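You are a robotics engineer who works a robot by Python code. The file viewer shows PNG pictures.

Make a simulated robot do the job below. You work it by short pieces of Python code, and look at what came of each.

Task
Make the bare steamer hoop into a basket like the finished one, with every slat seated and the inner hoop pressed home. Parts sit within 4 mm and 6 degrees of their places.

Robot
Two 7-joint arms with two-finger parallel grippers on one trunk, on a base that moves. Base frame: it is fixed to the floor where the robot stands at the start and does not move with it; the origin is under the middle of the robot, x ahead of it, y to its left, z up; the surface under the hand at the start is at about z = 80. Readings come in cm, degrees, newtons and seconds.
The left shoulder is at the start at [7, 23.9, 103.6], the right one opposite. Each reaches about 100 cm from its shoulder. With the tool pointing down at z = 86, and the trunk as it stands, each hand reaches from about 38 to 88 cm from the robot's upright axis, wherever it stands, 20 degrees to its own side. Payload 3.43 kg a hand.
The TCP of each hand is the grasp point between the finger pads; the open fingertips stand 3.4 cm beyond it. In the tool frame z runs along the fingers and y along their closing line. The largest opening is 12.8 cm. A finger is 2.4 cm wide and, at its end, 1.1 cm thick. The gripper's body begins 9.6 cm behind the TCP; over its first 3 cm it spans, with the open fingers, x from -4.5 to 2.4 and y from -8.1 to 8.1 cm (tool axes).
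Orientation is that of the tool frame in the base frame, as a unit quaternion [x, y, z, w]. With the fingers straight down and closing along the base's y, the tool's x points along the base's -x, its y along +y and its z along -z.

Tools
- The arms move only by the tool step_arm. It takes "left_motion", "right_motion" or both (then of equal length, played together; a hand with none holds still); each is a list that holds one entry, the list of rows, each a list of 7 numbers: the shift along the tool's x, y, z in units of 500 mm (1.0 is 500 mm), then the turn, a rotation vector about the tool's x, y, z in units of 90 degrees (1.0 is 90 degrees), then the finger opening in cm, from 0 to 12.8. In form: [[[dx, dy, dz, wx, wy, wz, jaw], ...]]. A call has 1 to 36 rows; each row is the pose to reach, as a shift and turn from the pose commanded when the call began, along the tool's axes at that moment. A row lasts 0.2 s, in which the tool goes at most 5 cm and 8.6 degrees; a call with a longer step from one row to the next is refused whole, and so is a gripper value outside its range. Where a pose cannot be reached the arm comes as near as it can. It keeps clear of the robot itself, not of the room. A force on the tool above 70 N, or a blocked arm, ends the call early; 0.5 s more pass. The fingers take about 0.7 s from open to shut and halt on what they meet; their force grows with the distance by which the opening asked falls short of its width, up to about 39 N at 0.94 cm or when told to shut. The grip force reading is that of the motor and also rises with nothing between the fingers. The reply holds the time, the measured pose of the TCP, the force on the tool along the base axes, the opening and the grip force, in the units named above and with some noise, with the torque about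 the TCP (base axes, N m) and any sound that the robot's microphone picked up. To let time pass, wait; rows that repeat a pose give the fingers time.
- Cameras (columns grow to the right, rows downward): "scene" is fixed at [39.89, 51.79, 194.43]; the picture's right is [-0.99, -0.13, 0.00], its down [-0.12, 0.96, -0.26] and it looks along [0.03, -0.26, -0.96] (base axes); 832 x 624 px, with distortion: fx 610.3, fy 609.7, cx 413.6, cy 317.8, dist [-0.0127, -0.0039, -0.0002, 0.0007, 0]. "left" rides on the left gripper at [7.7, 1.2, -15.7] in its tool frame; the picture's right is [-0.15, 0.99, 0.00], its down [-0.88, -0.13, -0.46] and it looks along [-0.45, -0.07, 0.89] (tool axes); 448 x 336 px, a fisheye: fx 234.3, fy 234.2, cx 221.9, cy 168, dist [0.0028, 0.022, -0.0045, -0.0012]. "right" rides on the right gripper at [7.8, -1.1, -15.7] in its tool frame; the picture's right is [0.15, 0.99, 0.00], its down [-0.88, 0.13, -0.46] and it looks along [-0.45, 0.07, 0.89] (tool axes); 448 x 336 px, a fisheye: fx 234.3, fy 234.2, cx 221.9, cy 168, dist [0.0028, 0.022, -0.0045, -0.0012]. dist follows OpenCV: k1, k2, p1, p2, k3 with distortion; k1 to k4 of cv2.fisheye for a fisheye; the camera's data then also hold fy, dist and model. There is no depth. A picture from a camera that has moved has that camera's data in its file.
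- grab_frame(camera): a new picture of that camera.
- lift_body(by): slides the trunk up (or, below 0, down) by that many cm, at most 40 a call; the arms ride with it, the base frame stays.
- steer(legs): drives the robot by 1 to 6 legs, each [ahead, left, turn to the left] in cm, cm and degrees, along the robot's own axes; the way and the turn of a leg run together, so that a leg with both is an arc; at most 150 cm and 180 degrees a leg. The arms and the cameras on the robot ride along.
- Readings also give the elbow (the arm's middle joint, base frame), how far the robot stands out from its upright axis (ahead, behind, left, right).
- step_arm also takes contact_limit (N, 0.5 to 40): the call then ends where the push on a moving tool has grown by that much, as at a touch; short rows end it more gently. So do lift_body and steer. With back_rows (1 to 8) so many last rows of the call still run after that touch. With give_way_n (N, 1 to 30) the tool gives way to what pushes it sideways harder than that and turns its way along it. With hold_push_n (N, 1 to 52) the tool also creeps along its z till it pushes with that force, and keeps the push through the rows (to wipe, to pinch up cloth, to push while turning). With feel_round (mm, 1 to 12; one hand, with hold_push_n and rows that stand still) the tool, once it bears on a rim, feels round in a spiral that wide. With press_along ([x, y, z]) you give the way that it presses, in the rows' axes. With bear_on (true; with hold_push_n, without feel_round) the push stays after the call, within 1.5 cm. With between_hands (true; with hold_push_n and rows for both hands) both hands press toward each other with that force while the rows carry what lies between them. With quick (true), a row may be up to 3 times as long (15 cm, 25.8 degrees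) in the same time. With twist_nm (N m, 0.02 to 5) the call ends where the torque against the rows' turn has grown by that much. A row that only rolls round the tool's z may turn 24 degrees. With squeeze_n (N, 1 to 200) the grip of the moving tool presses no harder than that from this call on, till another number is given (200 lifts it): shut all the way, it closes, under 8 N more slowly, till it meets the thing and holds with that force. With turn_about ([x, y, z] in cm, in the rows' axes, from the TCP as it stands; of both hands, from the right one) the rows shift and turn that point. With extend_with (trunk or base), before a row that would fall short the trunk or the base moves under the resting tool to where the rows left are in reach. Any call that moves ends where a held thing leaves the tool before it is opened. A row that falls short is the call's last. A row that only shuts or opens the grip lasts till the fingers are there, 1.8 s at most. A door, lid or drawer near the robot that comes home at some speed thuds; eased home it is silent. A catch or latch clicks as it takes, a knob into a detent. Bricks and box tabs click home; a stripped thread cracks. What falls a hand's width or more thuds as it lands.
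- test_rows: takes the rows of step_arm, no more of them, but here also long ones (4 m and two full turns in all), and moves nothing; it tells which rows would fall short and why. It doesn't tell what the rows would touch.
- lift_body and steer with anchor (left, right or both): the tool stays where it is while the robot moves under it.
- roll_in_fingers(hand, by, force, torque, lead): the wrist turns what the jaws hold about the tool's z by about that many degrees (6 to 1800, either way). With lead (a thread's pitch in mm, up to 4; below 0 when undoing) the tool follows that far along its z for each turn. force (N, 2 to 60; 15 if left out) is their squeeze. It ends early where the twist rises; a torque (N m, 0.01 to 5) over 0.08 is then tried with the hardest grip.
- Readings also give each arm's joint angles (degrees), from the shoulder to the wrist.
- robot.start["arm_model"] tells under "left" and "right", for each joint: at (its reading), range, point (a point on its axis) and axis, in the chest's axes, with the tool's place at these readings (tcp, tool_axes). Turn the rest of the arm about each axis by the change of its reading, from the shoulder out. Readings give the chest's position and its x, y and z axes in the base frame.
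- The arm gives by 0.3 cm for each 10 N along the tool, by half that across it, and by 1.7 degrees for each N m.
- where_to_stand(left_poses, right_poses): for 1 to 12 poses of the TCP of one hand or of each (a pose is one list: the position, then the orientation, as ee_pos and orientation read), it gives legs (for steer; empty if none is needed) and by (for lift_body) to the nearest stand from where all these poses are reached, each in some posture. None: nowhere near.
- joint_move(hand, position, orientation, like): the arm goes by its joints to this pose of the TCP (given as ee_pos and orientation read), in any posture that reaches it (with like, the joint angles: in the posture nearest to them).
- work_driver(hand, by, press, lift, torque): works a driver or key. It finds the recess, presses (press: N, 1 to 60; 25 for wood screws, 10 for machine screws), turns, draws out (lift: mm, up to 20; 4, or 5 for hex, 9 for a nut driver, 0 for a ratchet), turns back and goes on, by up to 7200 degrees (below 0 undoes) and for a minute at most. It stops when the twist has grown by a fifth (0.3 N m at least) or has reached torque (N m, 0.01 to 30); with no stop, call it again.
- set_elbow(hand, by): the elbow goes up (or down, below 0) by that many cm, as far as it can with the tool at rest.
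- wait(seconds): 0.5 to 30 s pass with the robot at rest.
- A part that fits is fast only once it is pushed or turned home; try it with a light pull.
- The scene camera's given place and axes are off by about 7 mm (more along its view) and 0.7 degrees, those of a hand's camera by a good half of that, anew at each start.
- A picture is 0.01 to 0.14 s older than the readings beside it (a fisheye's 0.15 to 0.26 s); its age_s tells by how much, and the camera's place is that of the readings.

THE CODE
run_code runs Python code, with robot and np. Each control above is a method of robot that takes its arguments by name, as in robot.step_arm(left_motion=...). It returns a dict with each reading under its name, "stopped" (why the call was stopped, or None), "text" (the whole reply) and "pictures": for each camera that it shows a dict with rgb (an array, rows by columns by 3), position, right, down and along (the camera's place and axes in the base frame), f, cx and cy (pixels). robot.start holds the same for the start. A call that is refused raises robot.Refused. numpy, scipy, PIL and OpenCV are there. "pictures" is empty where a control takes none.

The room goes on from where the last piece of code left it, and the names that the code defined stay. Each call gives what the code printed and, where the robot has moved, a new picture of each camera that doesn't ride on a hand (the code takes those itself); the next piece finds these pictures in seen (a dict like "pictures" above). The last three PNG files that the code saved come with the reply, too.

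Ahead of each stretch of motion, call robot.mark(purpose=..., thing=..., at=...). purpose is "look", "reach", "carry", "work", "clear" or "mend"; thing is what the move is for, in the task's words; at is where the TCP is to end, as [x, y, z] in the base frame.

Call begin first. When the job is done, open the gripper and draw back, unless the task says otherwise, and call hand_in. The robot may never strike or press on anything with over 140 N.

Request:
begin()

```text
The code runs in /workdir/runs/start0.
time_s: 0.0
left_ee_pos: [39.0, 58.31, 110.29]
left_orientation: [0.0, 1.0, 0.0, 0.0]
left_wrist_force: [0.0, 0.7, -0.8]
left_moment: [0.0, -0.04, 0.02]
left_finger_gap: 12.79
left_grasp_force: 0.0
left_joint angles: [11.1, 120.6, 5.0, 97.9, 122.6, -101.1, 9.5]
left_elbow: [6.02, 60.66, 125.92]
right_ee_pos: [69.33, 6.58, 112.48]
right_orientation: [0.0, 1.0, 0.0, 0.0]
right_wrist_force: [0.3, -0.3, 0.4]
right_moment: [-0.03, 0.02, -0.01]
right_finger_gap: 12.78
right_grasp_force: 0.3
right_joint angles: [116.7, -12.9, -83.9, 23.7, -78.6, 113.3, -139.5]
right_elbow: [43.44, -11.08, 122.11]
trunk travel left (down, up): [-51.6, 42.4]
robot x, y, heading: [0.39, -0.0, 0.2]
stands out: [75.1, 29.9, 68.7, 30.9]
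chest position: [0.38, 0.4, 103.52]
chest axes: [[1.0, 0.0, -0.0033], [0.0, 1.0, -0.0025], [0.0033, 0.0025, 1.0]]
at 0 s; pictures: scene
```

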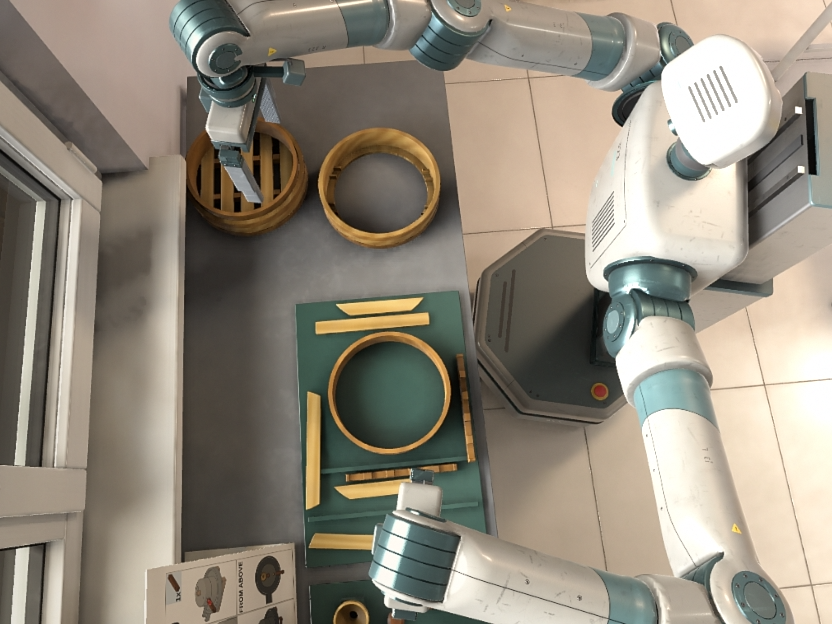

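```python
from PIL import Image
import cv2, json
print(robot.start.keys())
print(robot.start['arm_model'])
P={}
for c in ['scene','left','right']:
    r=robot.grab_frame(camera=c)
    P[c]=r['pictures'][c]
    print({k:v for k,v in P[c].items() if k!='rgb'})
def save(p,name,s=2,box=None):
    a=p['rgb'] if isinstance(p,dict) else p
    a=np.asarray(a).astype(np.uint8)
    if box: a=a[box[1]:box[3],box[0]:box[2]]
    Image.fromarray(cv2.resize(a,None,fx=s,fy=s,interpolation=cv2.INTER_CUBIC)).save(name)
save(P['scene'],'s.png',2)
save(P['left'],'l.png',3)
save(P['right'],'r.png',3)
```

```text
dict_keys(['stopped', 'text', 'time_s', 'left_ee_pos', 'left_orientation', 'left_wrist_force', 'left_moment', 'left_finger_gap', 'left_grasp_force', 'left_joint angles', 'left_elbow', 'right_ee_pos', 'right_orientation', 'right_wrist_force', 'right_moment', 'right_finger_gap', 'right_grasp_force', 'right_joint angles', 'right_elbow', 'trunk travel left (down, up)', 'robot x, y, heading', 'stands out', 'chest position', 'chest axes', 'pictures', 'arm_model'])
{'left': {'at': [11.14, 120.57, 5.01, 97.92, 122.62, -101.11, 9.52], 'range': [[-66.0, 170.0], [-23.0, 147.0], [-147.0, 147.0], [2.0, 144.0], [-164.0, 164.0], [-115.0, 115.0], [-172.0, 172.0]], 'point': [[6.66, 16.06, 0.1], [6.66, 23.68, 0.12], [5.37, 34.73, 6.56], [5.51, 60.36, 22.46], [16.03, 61.37, 26.33], [38.16, 57.63, 30.85], [38.19, 57.66, 25.35]], 'axis': [[0.0, -1.0, -0.0025], [0.9805, -0.0005, 0.1965], [0.1, -0.8597, -0.5009], [0.2541, 0.5088, -0.8225], [-0.9666, 0.1631, -0.1977], [-0.1652, -0.9862, -0.0058], [-0.006, -0.0048, 1.0]], 'slides': [False, False, False, False, False, False, False], 'tcp': [38.3, 57.75, 7.25], 'tool_axes': [[-1.0, -0.0001, -0.006], [-0.0002, 1.0, 0.0048], [0.006, 0.0048, -1.0]]}, 'right': {'at':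 [116.7, -12.94, -83.94, 23.73, -78.6, 113.29, -139.52], 'range': [[-66.0, 170.0], [-23.0, 147.0], [-147.0, 147.0], [2.0, 144.0], [-164.0, 164.0], [-115.0, 115.0], [-172.0, 172.0]], 'point': [[6.66, -16.59, 0.02], [6.66, -24.21, 0.0], [17.83, -21.34, 5.67], [43.09, -11.5, 18.89], [52.47, -7.71, 23.82], [68.42, 5.89, 33.03], [68.45, 5.92, 27.53]], 'axis': [[0.0, -1.0, -0.0025], [0.4522, 0.0023, -0.8919], [0.8693, 0.2228, 0.4413], [-0.4286, -0.1052, 0.8973], [0.6966, 0.594, 0.4024], [-0.6487, 0.761, -0.0004], [0.006, 0.0046, -1.0]], 'slides': [False, False, False, False, False, False, False], 'tcp': [68.56, 6.0, 9.43], 'tool_axes': [[-1.0, 0.0006, -0.006], [0.0006, 1.0, 0.0046], [0.006, 0.0046, -1.0]]}}
{'position': array([ 39.89,  51.79, 194.43]), 'right': array([-0.9917, -0.1283,  0.    ]), 'down': array([-0.1237,  0.9564, -0.2644]), 'along': array([ 0.0339, -0.2622, -0.9644]), 'f': 610.3, 'cx': 413.6, 'cy': 317.8, 'fy': 609.7, 'dist': array([-0.0127, -0.0039, -0.0002,  0.0007,  0.    ]), 'model': 'radial', 'age_s': 0.112}
{'position': array([ 31.27,  59.48, 125.88]), 'right': array([0.1472, 0.9891, 0.    ]), 'down': array([ 0.8807, -0.131 ,  0.4552]), 'along': array([ 0.4501, -0.067 , -0.8904]), 'f': 234.3, 'cx': 221.9, 'cy': 168.0, 'fy': 234.2, 'dist': array([ 0.0028,  0.022 , -0.0045, -0.0012]), 'model': 'fisheye', 'age_s': 0.217}
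{'position': array([ 61.49,   5.43, 128.21]), 'right': array([-0.1443,  0.9895,  0.    ]), 'down': array([0.8811, 0.1285, 0.4551]), 'along': array([ 0.4504,  0.0657, -0.8904]), 'f': 234.3, 'cx': 221.9, 'cy': 168.0, 'fy': 234.2, 'dist': array([ 0.0028,  0.022 , -0.0045, -0.0012]), 'model': 'fisheye', 'age_s': 0.229}
at 0 s; pictures: s.png, l.png, r.png
```

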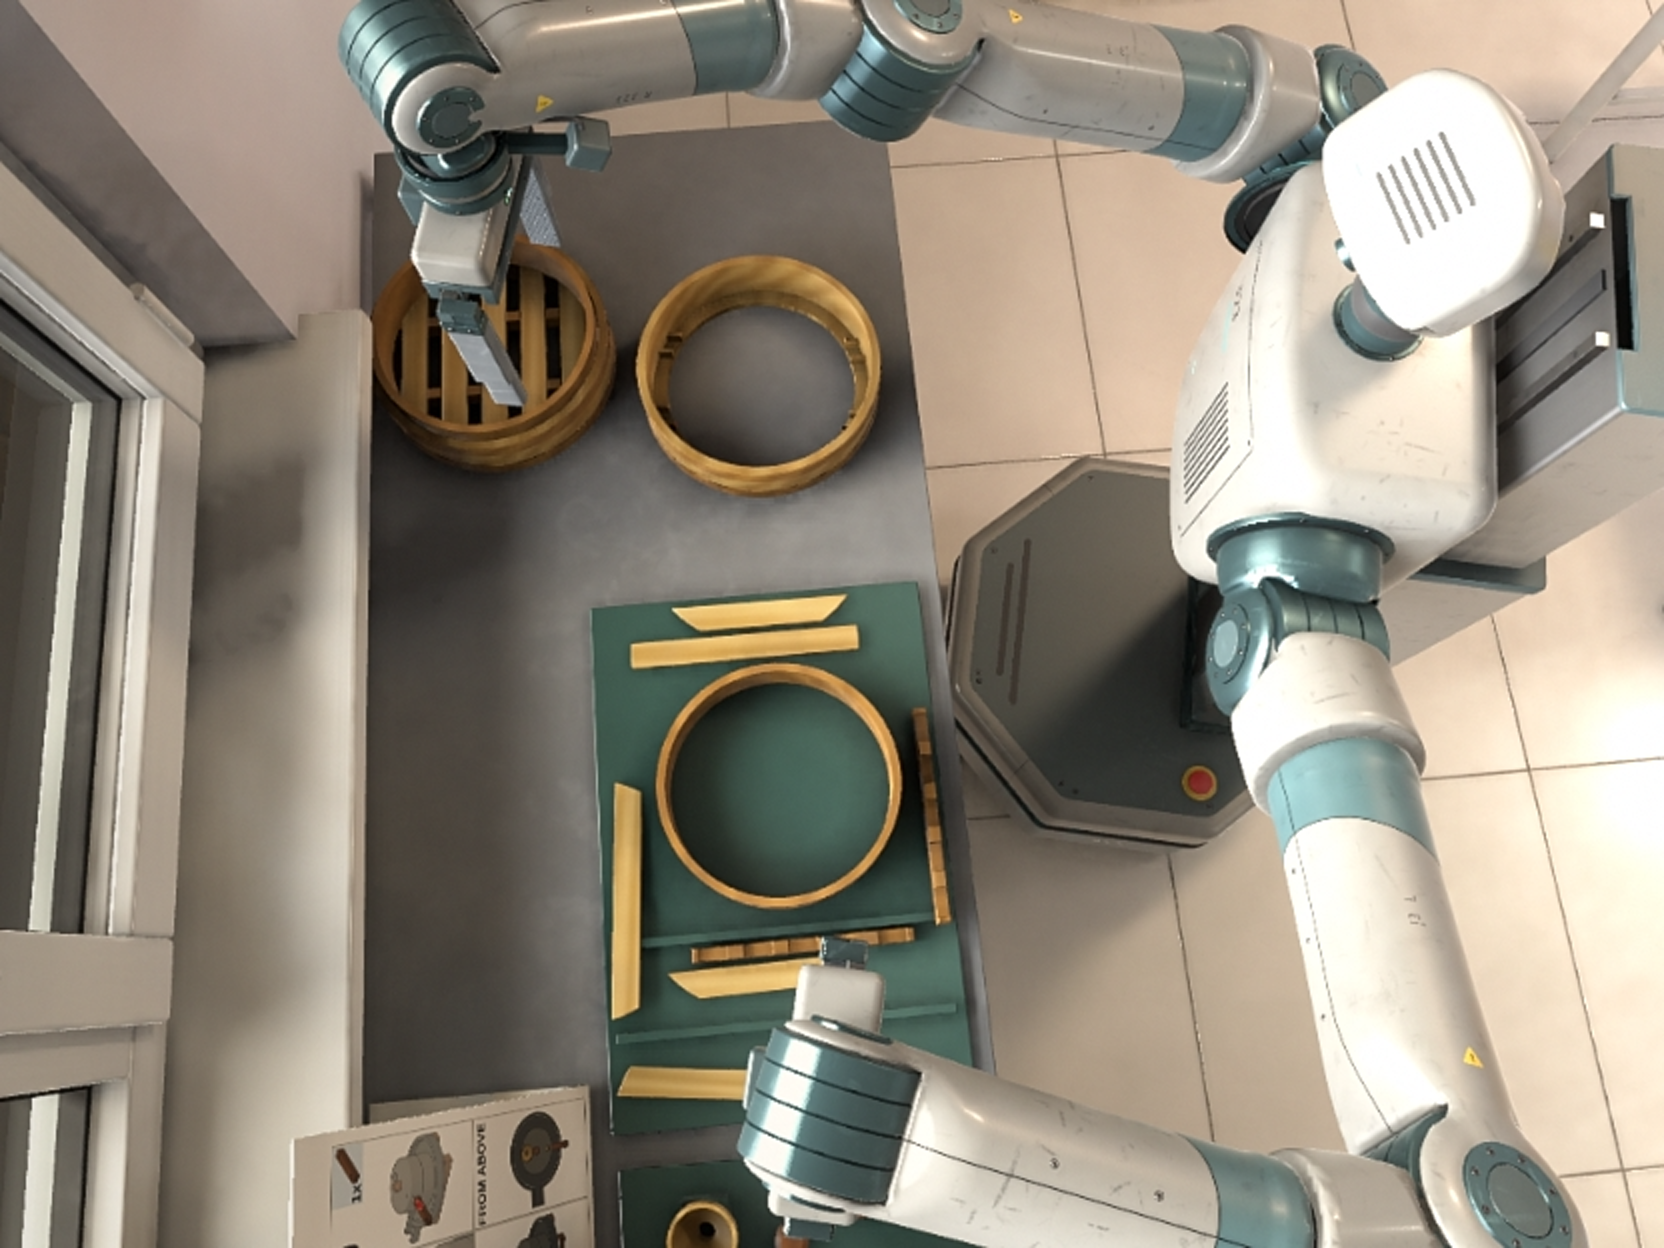

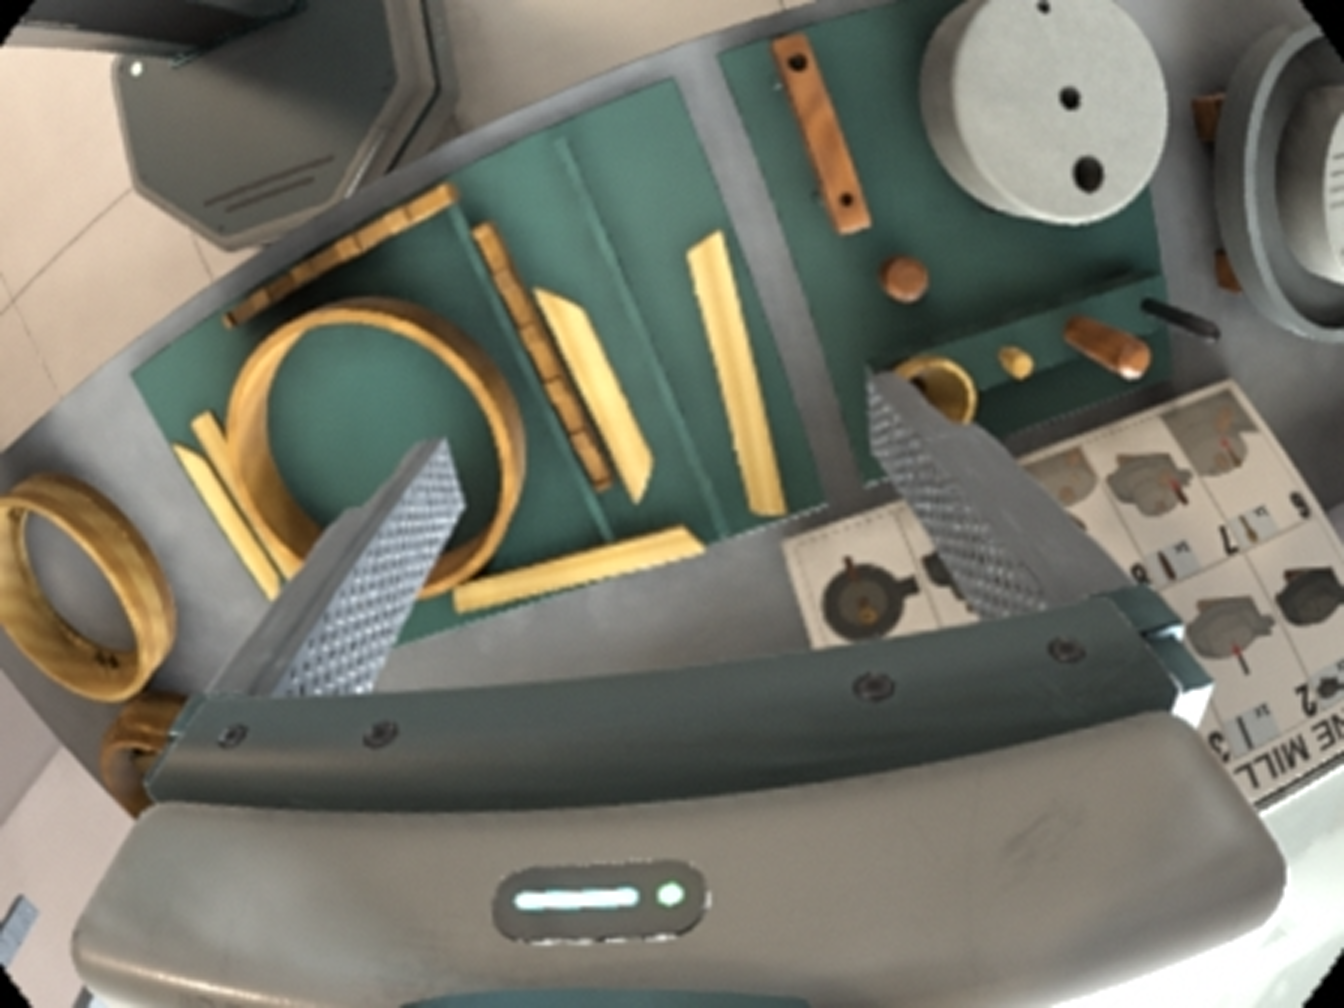

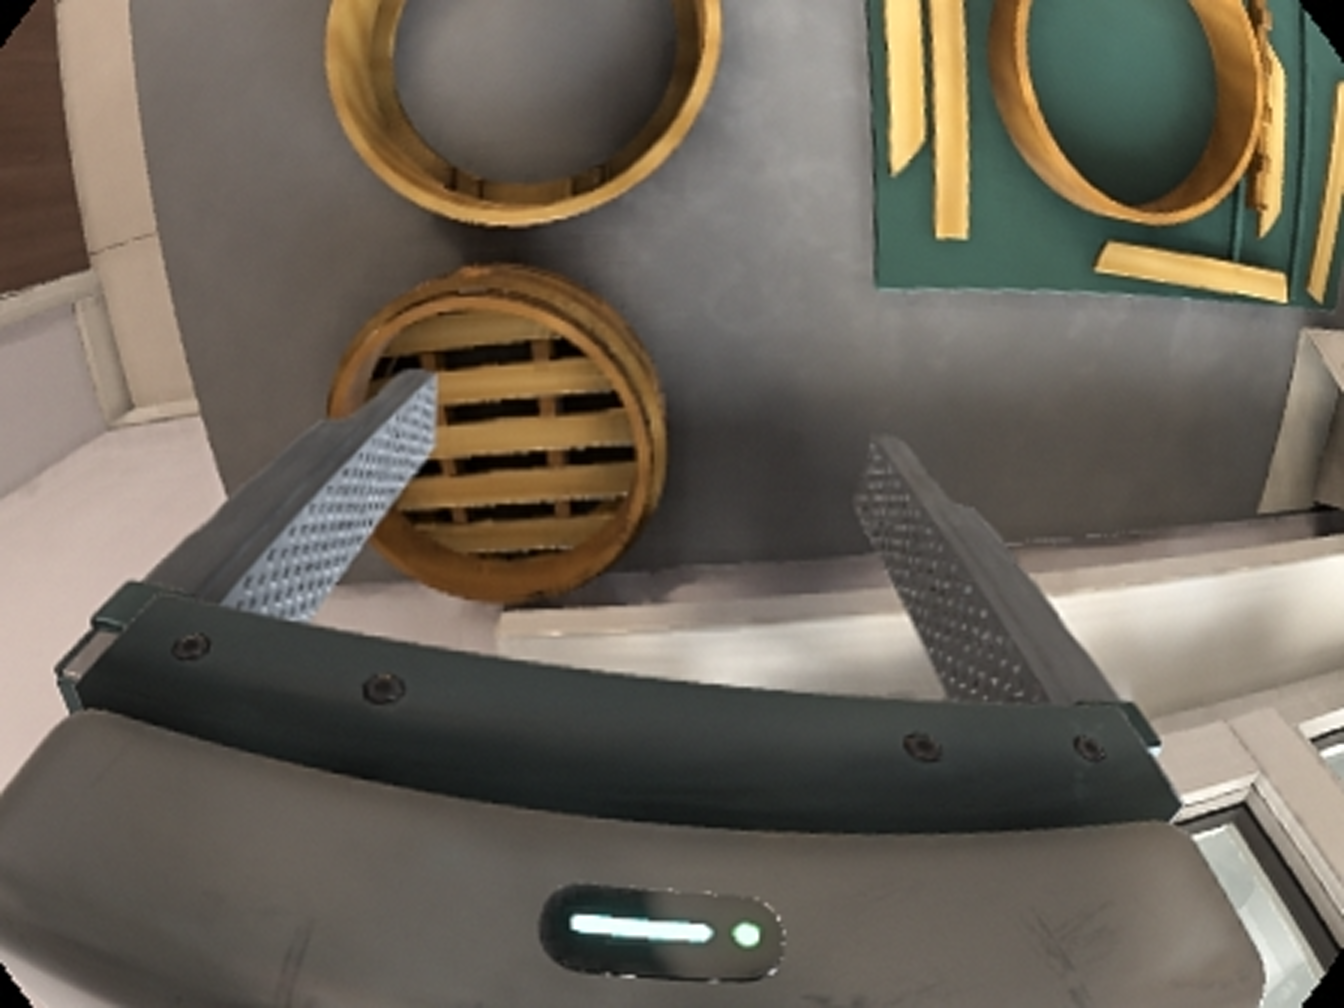

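```python
from scipy.spatial.transform import Rotation as Rot
def avg(c,n=6):
    ps=[robot.grab_frame(camera=c)['pictures'][c] for i in range(n)]
    p=dict(ps[-1]); p['rgb']=np.mean([q['rgb'].astype(np.float32) for q in ps],0)
    for k in ['position','right','down','along']:
        p[k]=np.mean([q[k] for q in ps],0)
    return p
def proj(p,X):
    X=np.asarray(X,float); d=X-p['position']
    x=d@p['right']; y=d@p['down']; z=d@p['along']
    k=p['dist']
    if p['model']=='fisheye':
        r=np.hypot(x,y)+1e-12; th=np.arctan2(r,z)
        td=th*(1+k[0]*th**2+k[1]*th**4+k[2]*th**6+k[3]*th**8)
        u=x/r*td; v=y/r*td
    else:
        a=x/z;b=y/z;r2=a*a+b*b
        s=1+k[0]*r2+k[1]*r2**2+k[4]*r2**3
        u=a*s+2*k[2]*a*b+k[3]*(r2+2*a*a); v=b*s+k[2]*(r2+2*b*b)+2*k[3]*a*b
    return np.stack([p['f']*u+p['cx'],p['fy']*v+p['cy']],-1)
def ray(p,uv):
    K=np.array([[p['f'],0,p['cx']],[0,p['fy'],p['cy']],[0,0,1]])
    uv=np.asarray(uv,float).reshape(-1,1,2)
    if p['model']=='fisheye': n=cv2.fisheye.undistortPoints(uv,K,np.array(p['dist'],float))
    else: n=cv2.undistortPoints(uv,K,np.array(p['dist'],float))
    n=n.reshape(-1,2)
    d=n[:,:1]*p['right']+n[:,1:]*p['down']+p['along']
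    return d/np.linalg.norm(d,axis=1,keepdims=True)
def onz(p,uv,z):
    d=ray(p,uv); t=(z-p['position'][2])/d[:,2]
    return p['position']+d*t[:,None]
def tri(obs):
    A=np.zeros((3,3));b=np.zeros(3)
    for p,uv in obs:
        d=ray(p,uv)[0];M=np.eye(3)-np.outer(d,d);A+=M;b+=M@p['position']
    X=np.linalg.solve(A,b)
    return X,[np.round(proj(p,X)-uv,1) for p,uv in obs]
def zoom(p,name,box,s=6,gam=1.0,grid=10,pts=None,lines=None):
    a=np.asarray(p['rgb'],np.float32)[box[1]:box[3],box[0]:box[2]]
    a=255*(np.clip(a,0,255)/255)**gam
    a=np.clip(cv2.resize(a,None,fx=s,fy=s,interpolation=cv2.INTER_CUBIC),0,255).astype(np.uint8).copy()
    if grid:
        for u in range((box[0]+grid-1)//grid*grid,box[2],grid):
            x=int((u-box[0]+.5)*s); cv2.line(a,(x,0),(x,8),(255,0,0),1); cv2.putText(a,str(u),(x-12,22),0,.4,(255,60,60),1)
        for v in range((box[1]+grid-1)//grid*grid,box[3],grid):
            y=int((v-box[1]+.5)*s); cv2.line(a,(0,y),(8,y),(255,0,0),1); cv2.putText(a,str(v),(10,y+4),0,.4,(255,60,60),1)
    f=lambda X:((proj(p,X)-box[:2]+.5)*s-.5)
    if lines is not None:
        for L in lines:
            cv2.polylines(a,[np.round(f(np.array(L))*16).astype(np.int32)],False,(0,255,255),1,cv2.LINE_AA,4)
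    if pts is not None:
        for q in f(np.array(pts)): cv2.circle(a,(int(q[0]),int(q[1])),3,(255,0,255),-1)
    Image.fromarray(a).save(name)
S0=avg('scene');L0=avg('left');R0=avg('right')
zoom(S0,'a.png',(180,105,450,260),6,0.7)
zoom(S0,'b.png',(290,280,495,570),5,0.9)
zoom(R0,'c.png',(95,0,255,210),7,0.7)
```

```text
at 0 s; pictures: a.png, b.png, c.png
```

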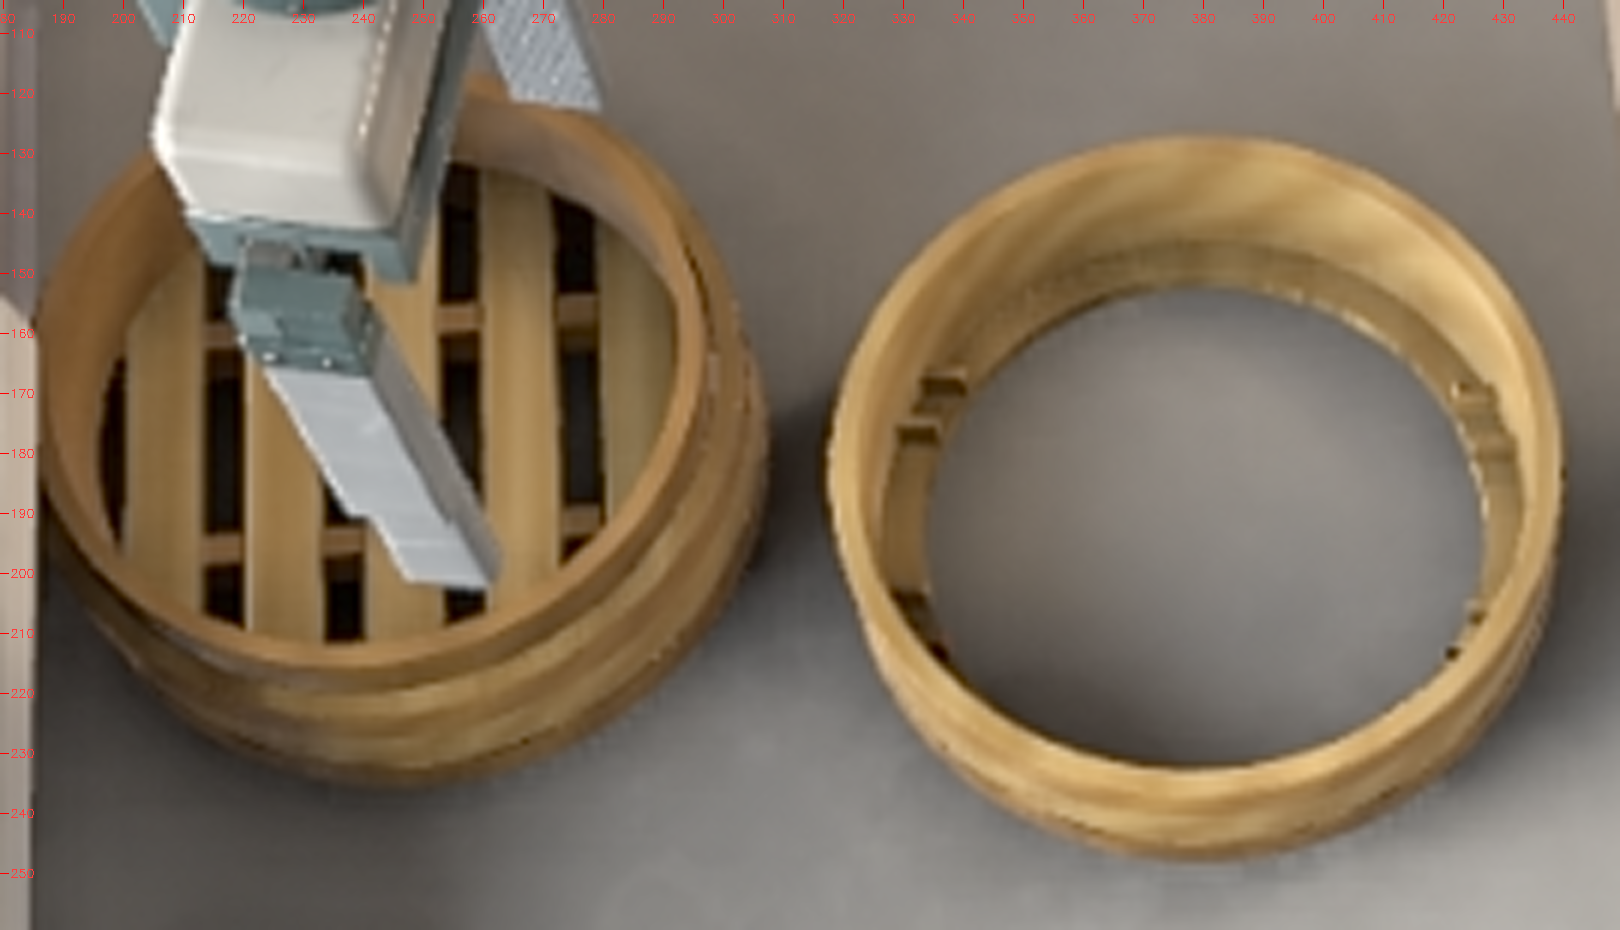

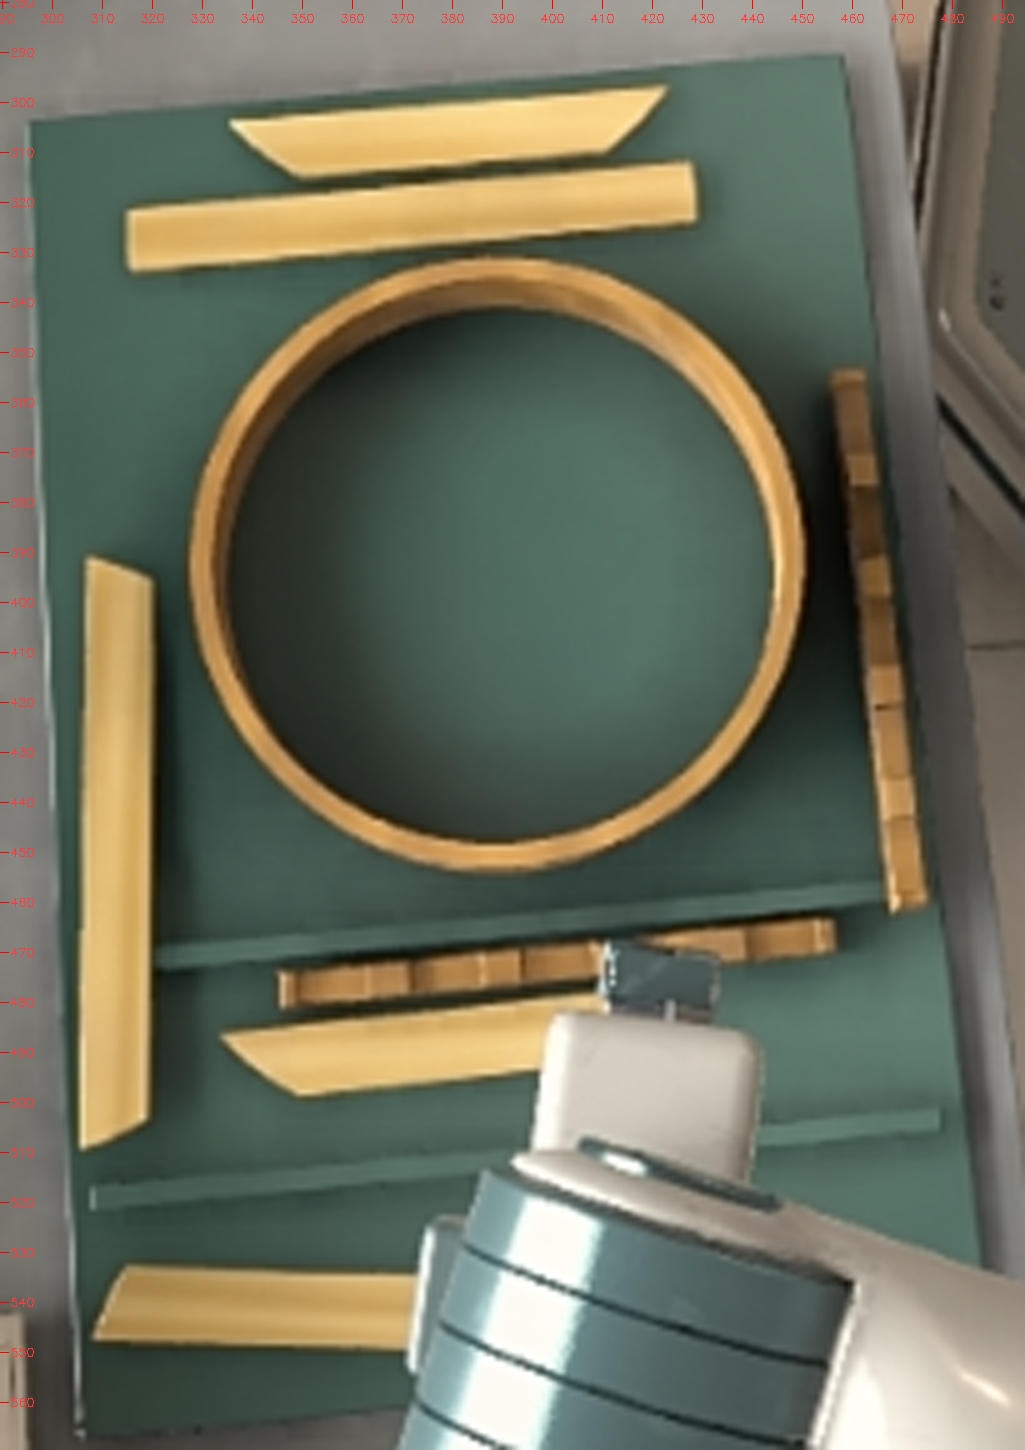

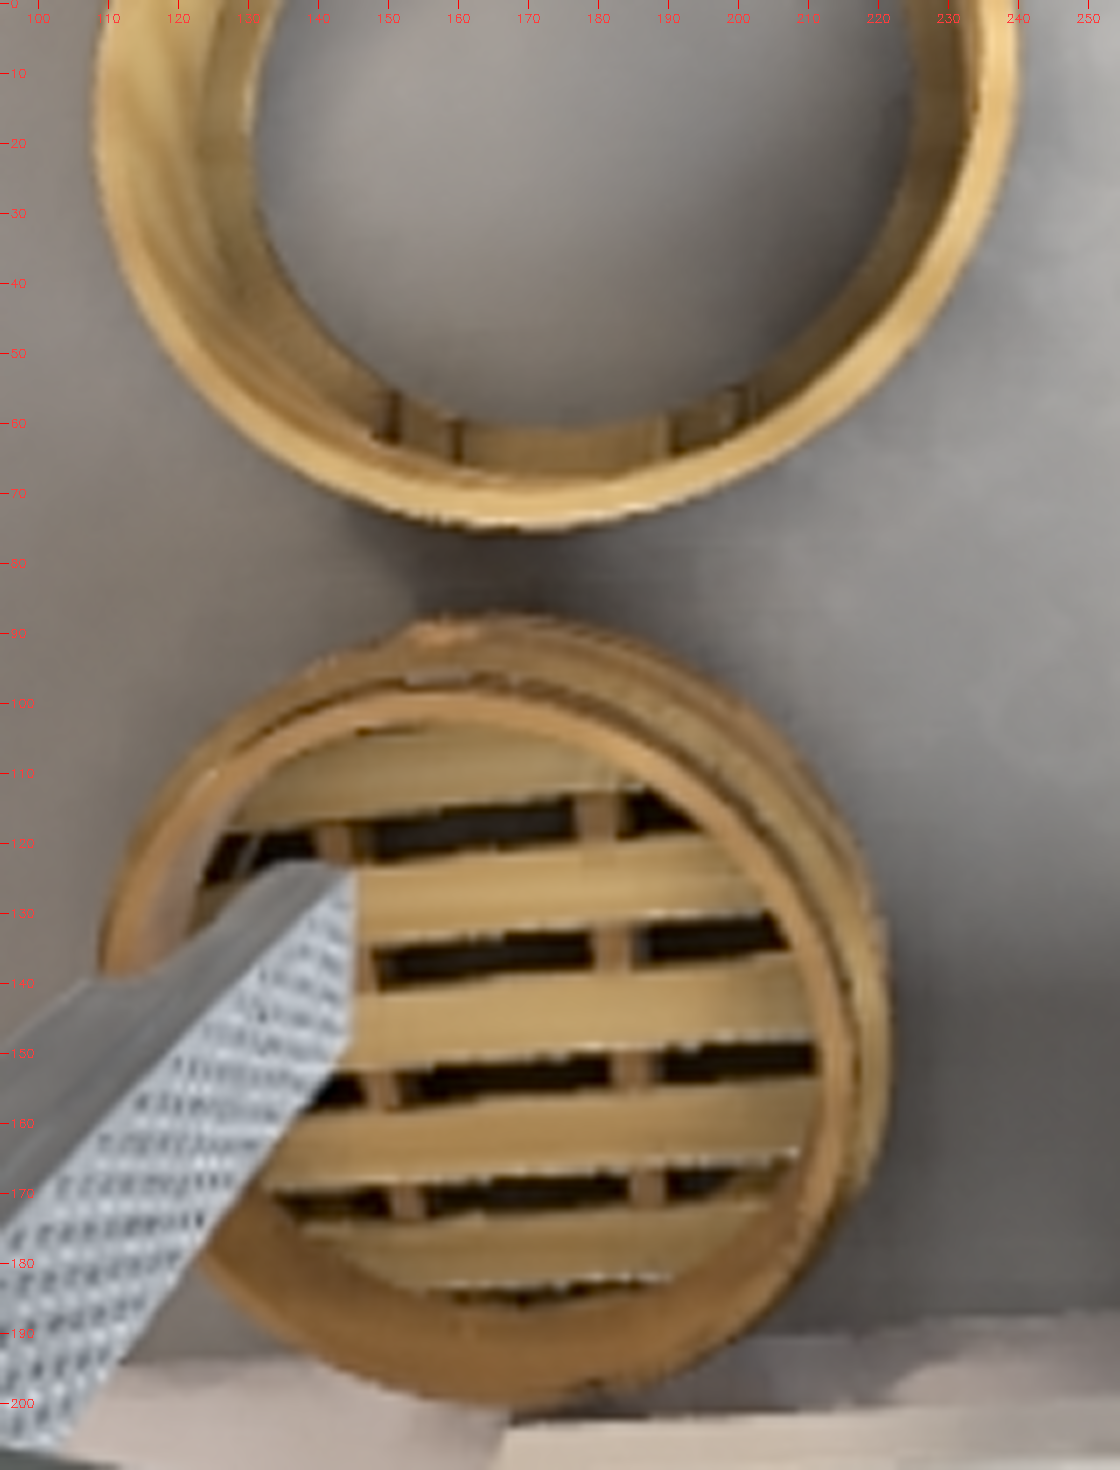

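```python
zoom(L0,'a.png',(35,15,285,225),6,0.9)
zoom(R0,'b.png',(280,0,448,115),8,0.9)
def top(p,name,x0,x1,y0,y1,z,s=30,gam=.85,lines=None,ret=False):
    # image: up = +x, left = +y
    ys=np.arange(y1,y0,-1/s); xs=np.arange(x1,x0,-1/s)
    X,Y=np.meshgrid(xs,ys,indexing='ij')
    uv=proj(p,np.stack([X,Y,np.full_like(X,z)],-1)).astype(np.float32)
    a=cv2.remap(np.asarray(p['rgb'],np.float32),uv[...,0],uv[...,1],cv2.INTER_CUBIC)
    a=(255*(np.clip(a,0,255)/255)**gam).astype(np.uint8).copy()
    st=1 if s>=30 else 2
    for x in range(int(np.ceil(x0)),int(x1)+1):
        if x%st: continue
        v=int(round((x1-x)*s)); cv2.line(a,(0,v),(8,v),(255,0,0),1); cv2.putText(a,str(x),(10,v+4),0,.4,(255,40,40),1)
    for y in range(int(np.ceil(y0)),int(y1)+1):
        if y%st: continue
        u=int(round((y1-y)*s)); cv2.line(a,(u,0),(u,8),(255,0,0),1); cv2.putText(a,str(y),(u-8,20),0,.4,(255,40,40),1)
    if lines is not None:
        for L in lines:
            L=np.array(L); q=np.stack([(y1-L[:,1])*s,(x1-L[:,0])*s],-1)
            cv2.polylines(a,[np.round(q*16).astype(np.int32)],False,(0,255,255),1,cv2.LINE_AA,4)
    if ret: return a
    Image.fromarray(a).save(name)
top(S0,'c.png',25,90,-20,72,80,16)
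```

```text
at 0 s; pictures: a.png, b.png, c.png
```

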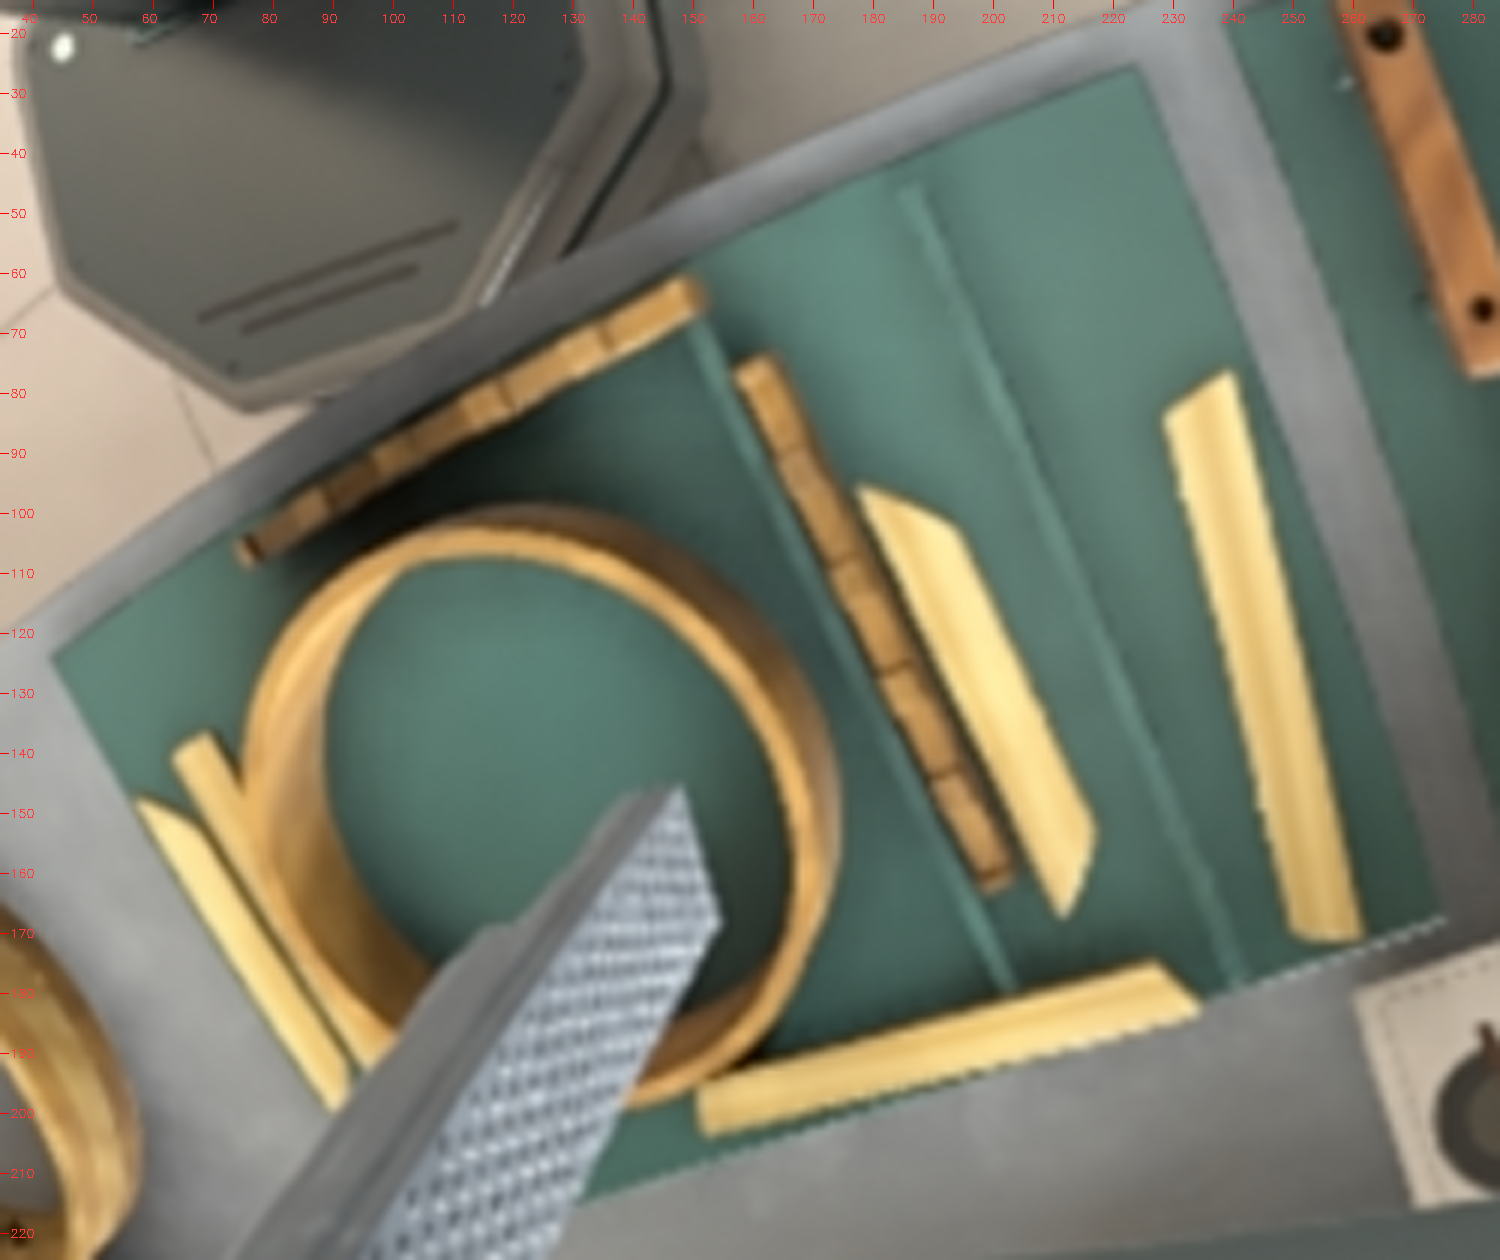

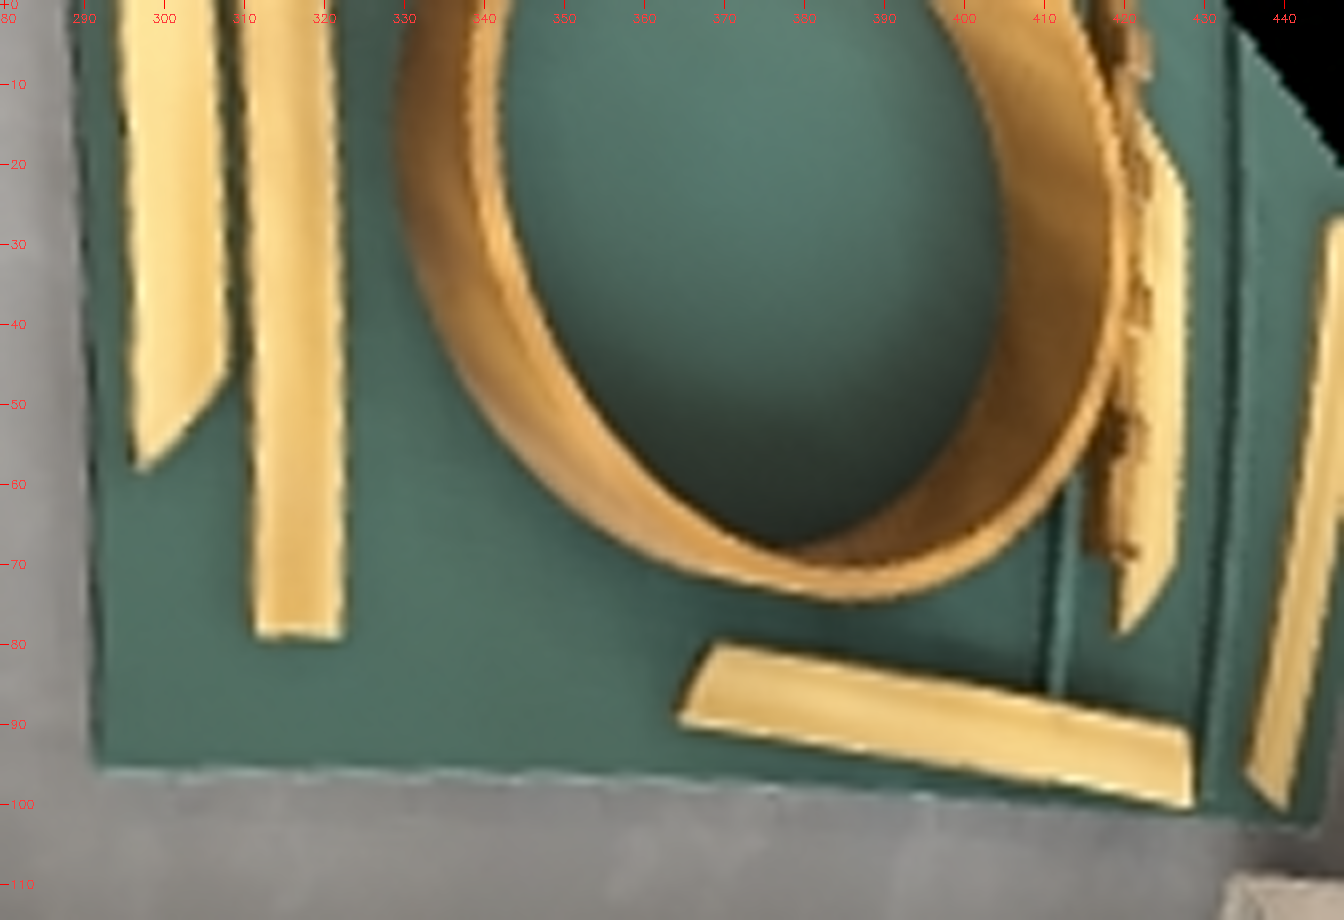

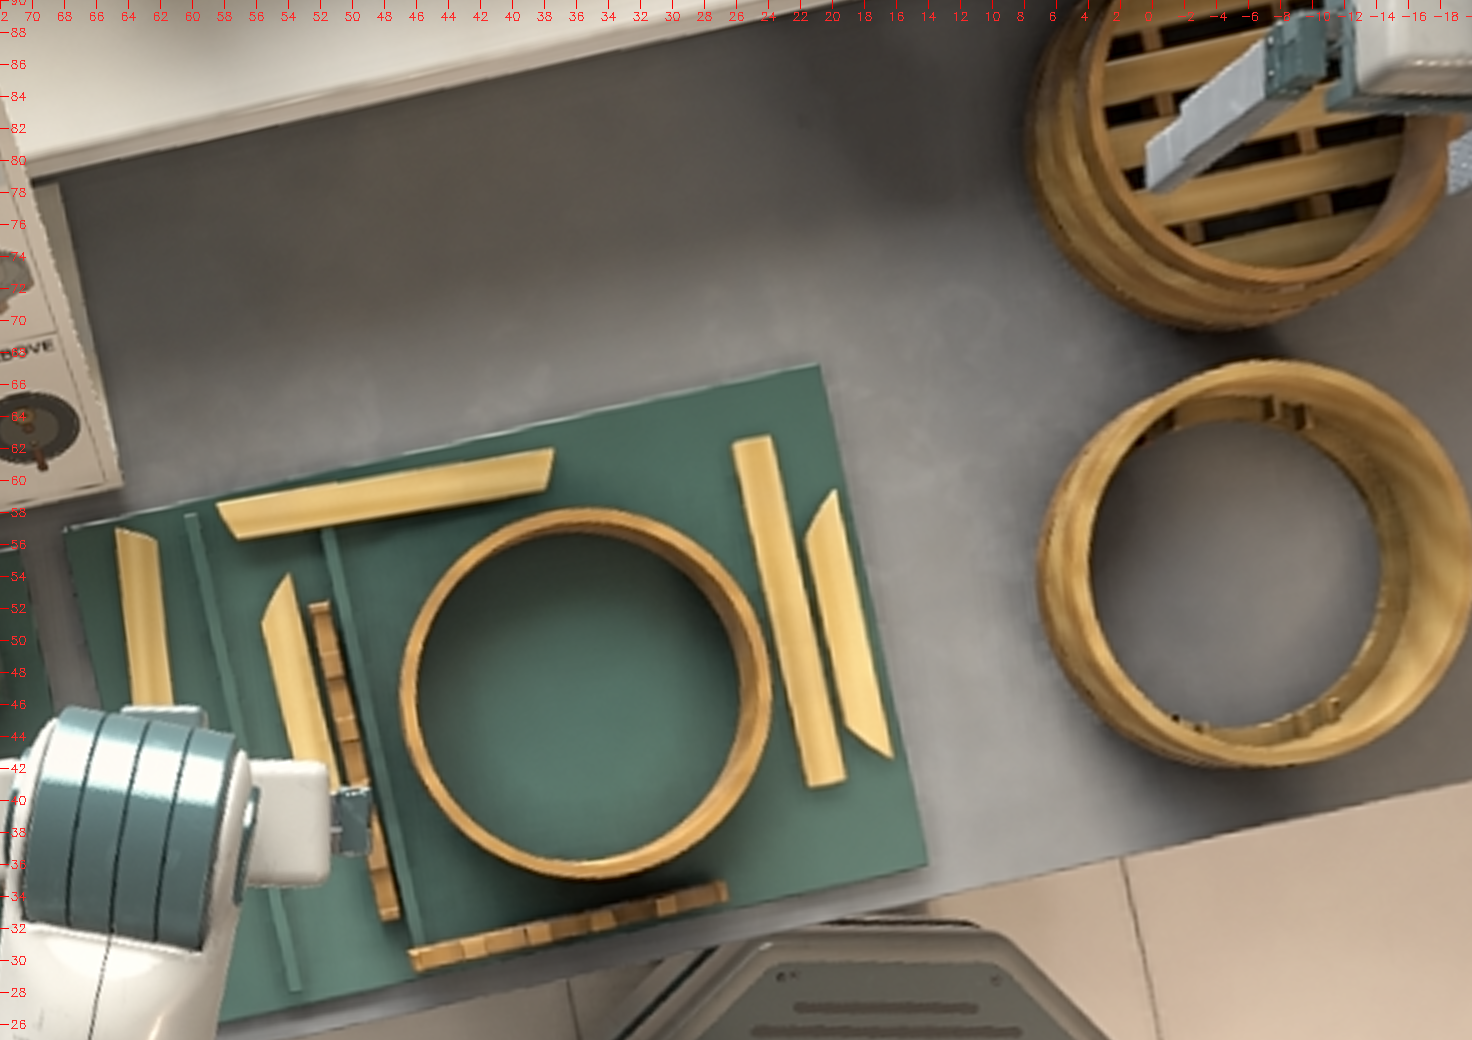

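```python
C={'m1':dict(s=(458,290.5),l=(43,124)),'m2':dict(s=(295.5,304),r=(292,95.5)),'m3':dict(s=(305.5,567),l=(275,167.5)),
'A1':dict(s=(335.3,303.7),r=(297,58.7)),'A2':dict(s=(423.2,297),l=(56.7,147.2)),'A3':dict(s=(349,315),r=(308,46)),
'B1':dict(s=(315,321.7),r=(311.5,79)),'B2':dict(s=(315.5,333.5),r=(322.3,79)),'B3':dict(s=(428,312),l=(63,141)),'B4':dict(s=(428.8,323.5),l=(69.3,136.5)),
'C1':dict(s=(307,391),r=(364.3,89.8),l=(152,204)),'C2':dict(s=(320,395.3),r=(369,80),l=(150.5,196.5)),'C3':dict(s=(319,503.3),r=(428,91),l=(227.5,174.7)),'C4':dict(s=(305.5,509.3),r=(428.5,100.3),l=(234.5,183.2)),
'D1':dict(s=(333.3,486.8),l=(211.5,167.7),r=(419.7,79)),'D2':dict(s=(349,498.7),l=(217,153)),
'E1':dict(s=(308,547.2),l=(261.5,170.8),r=(440,101)),'E2':dict(s=(314.5,532.7),l=(250,170.5),r=(435,96)),
'R1a':dict(s=(459,353.6),l=(74.8,107)),'R1b':dict(s=(471.4,461.5),l=(150,63.5)),'R2a':dict(s=(345.7,477.5),l=(201,162.5)),'R2b':dict(s=(456.4,466.7),l=(160,75.3))}
cams={'s':S0,'l':L0,'r':R0}
for k,v in C.items():
    X,e=tri([(cams[c],np.array(uv)) for c,uv in v.items()]); print(k,X.round(2),e)
from scipy.optimize import least_squares
def adj(p,d):
    q=dict(p); R=Rot.from_rotvec(np.radians(d[3:6])).as_matrix()
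    q['position']=p['position']+d[:3]
    M=np.stack([p['right'],p['down'],p['along']],1); U,_,Vt=np.linalg.svd(M); M=R@U@Vt
    q['right'],q['down'],q['along']=M.T
    return q
keys=list(C)
X0=np.array([tri([(cams[c],np.array(uv)) for c,uv in C[k].items()])[0] for k in keys])
def res(v):
    cs={c:adj(cams[c],v[6*i:6*i+6]) for i,c in enumerate('slr')}
    X=v[18:].reshape(-1,3); o=[]
    for k,x in zip(keys,X):
        for c,uv in C[k].items(): o+=list((proj(cs[c],x)-uv)/0.4)
    o+=list(v[:6]/[.5,.5,.8,.5,.5,.5])+list(v[6:18]/.3)
    return np.array(o)
sol=least_squares(res,np.r_[np.zeros(18),X0.ravel()])
print(sol.x[:18].reshape(3,6).round(2),np.sqrt(np.mean(sol.fun**2)))
for k,x in zip(keys,sol.x[18:].reshape(-1,3)): print(k,x.round(2))
```

```text
m1 [35.94 13.95 79.77] [array([0.1, 0. ]), array([0., 0.])]
m2 [66.89 20.99 80.56] [array([ 1., -0.]), array([0. , 0.9])]
m3 [57.23 68.28 77.88] [array([ 0.1, -0.7]), array([ 0.5, -0.1])]
A1 [59.09 20.15 81.41] [array([ 0.8, -0.1]), array([0.1, 0.8])]
A2 [42.54 16.33 80.35] [array([ 0.2, -0. ]), array([0.1, 0.1])]
A3 [56.04 21.98 81.32] [array([ 1.3, -0.3]), array([0.3, 1.2])]
B1 [62.44 24.17 81.19] [array([ 0.7, -0.1]), array([0.1, 0.6])]
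B2 [61.88 26.5  81.36] [array([ 0.9, -0.1]), array([0.1, 0.8])]
B3 [41.3  19.33 80.59] [array([-0.1,  0. ]), array([-0.1, -0.1])]
B4 [40.78 21.46 80.18] [array([ 0.3, -0.1]), array([0.1, 0.2])]
C1 [61.51 37.65 80.81] [array([1.6, 0.8]), array([-0.4,  0.7]), array([-0.1,  0.7])]
C2 [59.01 38.12 81.1 ] [array([1.2, 0.4]), array([-0.2,  0.8]), array([-0.2,  0.2])]
C3 [55.71 57.16 81.88] [array([2. , 0.6]), array([-0.6, -0.1]), array([0.5, 1.7])]
C4 [57.93 58.42 81.93] [array([1.8, 0.3]), array([-0.5,  0. ]), array([0.5, 1.3])]
D1 [53.8  53.96 80.97] [array([ 1.9, -0. ]), array([0.4, 0.9]), array([-0.3,  0.5])]
D2 [51.14 55.59 79.21] [array([ 0.4, -0.7]), array([0.7, 0.1])]
E1 [56.53 64.72 80.74] [array([2.2, 0.4]), array([0.7, 1.8]), array([-0.6, -0.2])]
E2 [55.94 62.16 80.63] [array([1.6, 0.1]), array([0.5, 1. ]), array([-0.4,  0.1])]
R1a [34.38 26.98 81.76] [array([ 0.5, -0. ]), array([0.2, 0.3])]
R1b [30.06 46.46 82.86] [array([ 0.8, -0.1]), array([0.3, 0.6])]
R2a [52.13 51.99 80.85] [array([ 0.5, -0.7]), array([0.6, 0.2])]
R2b [32.61 47.67 82.08] [array([ 0.5, -0.1]), array([0.2, 0.3])]
[[-0.07  0.03 -0.06 -0.14  0.13  0.15]
 [-0.08 -0.05  0.28  0.1  -0.05 -0.27]
 [ 0.11  0.04 -0.27 -0.29 -0.11  0.1 ]] 0.41138161757109254
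m1 [35.71 13.64 79.65]
m2 [66.89 20.75 80.18]
m3 [56.61 67.93 79.34]
A1 [59.09 19.9  80.97]
A2 [42.33 16.1  80.34]
A3 [56.03 21.73 80.82]
B1 [62.43 23.94 80.76]
B2 [61.87 26.27 80.91]
B3 [41.07 19.1  80.59]
B4 [40.58 21.23 80.15]
C1 [61.53 37.36 80.58]
C2 [59.01 37.84 80.84]
C3 [55.75 56.96 81.42]
C4 [57.97 58.24 81.52]
D1 [53.84 53.77 80.53]
D2 [50.75 55.47 80.18]
E1 [56.58 64.58 80.24]
E2 [55.95 62.01 80.19]
R1a [34.16 26.7  81.59]
R1b [29.81 46.2  82.21]
R2a [51.77 51.9  81.64]
R2b [32.4  47.45 81.65]
at 0 s; pictures: none, as the robot has not moved
```

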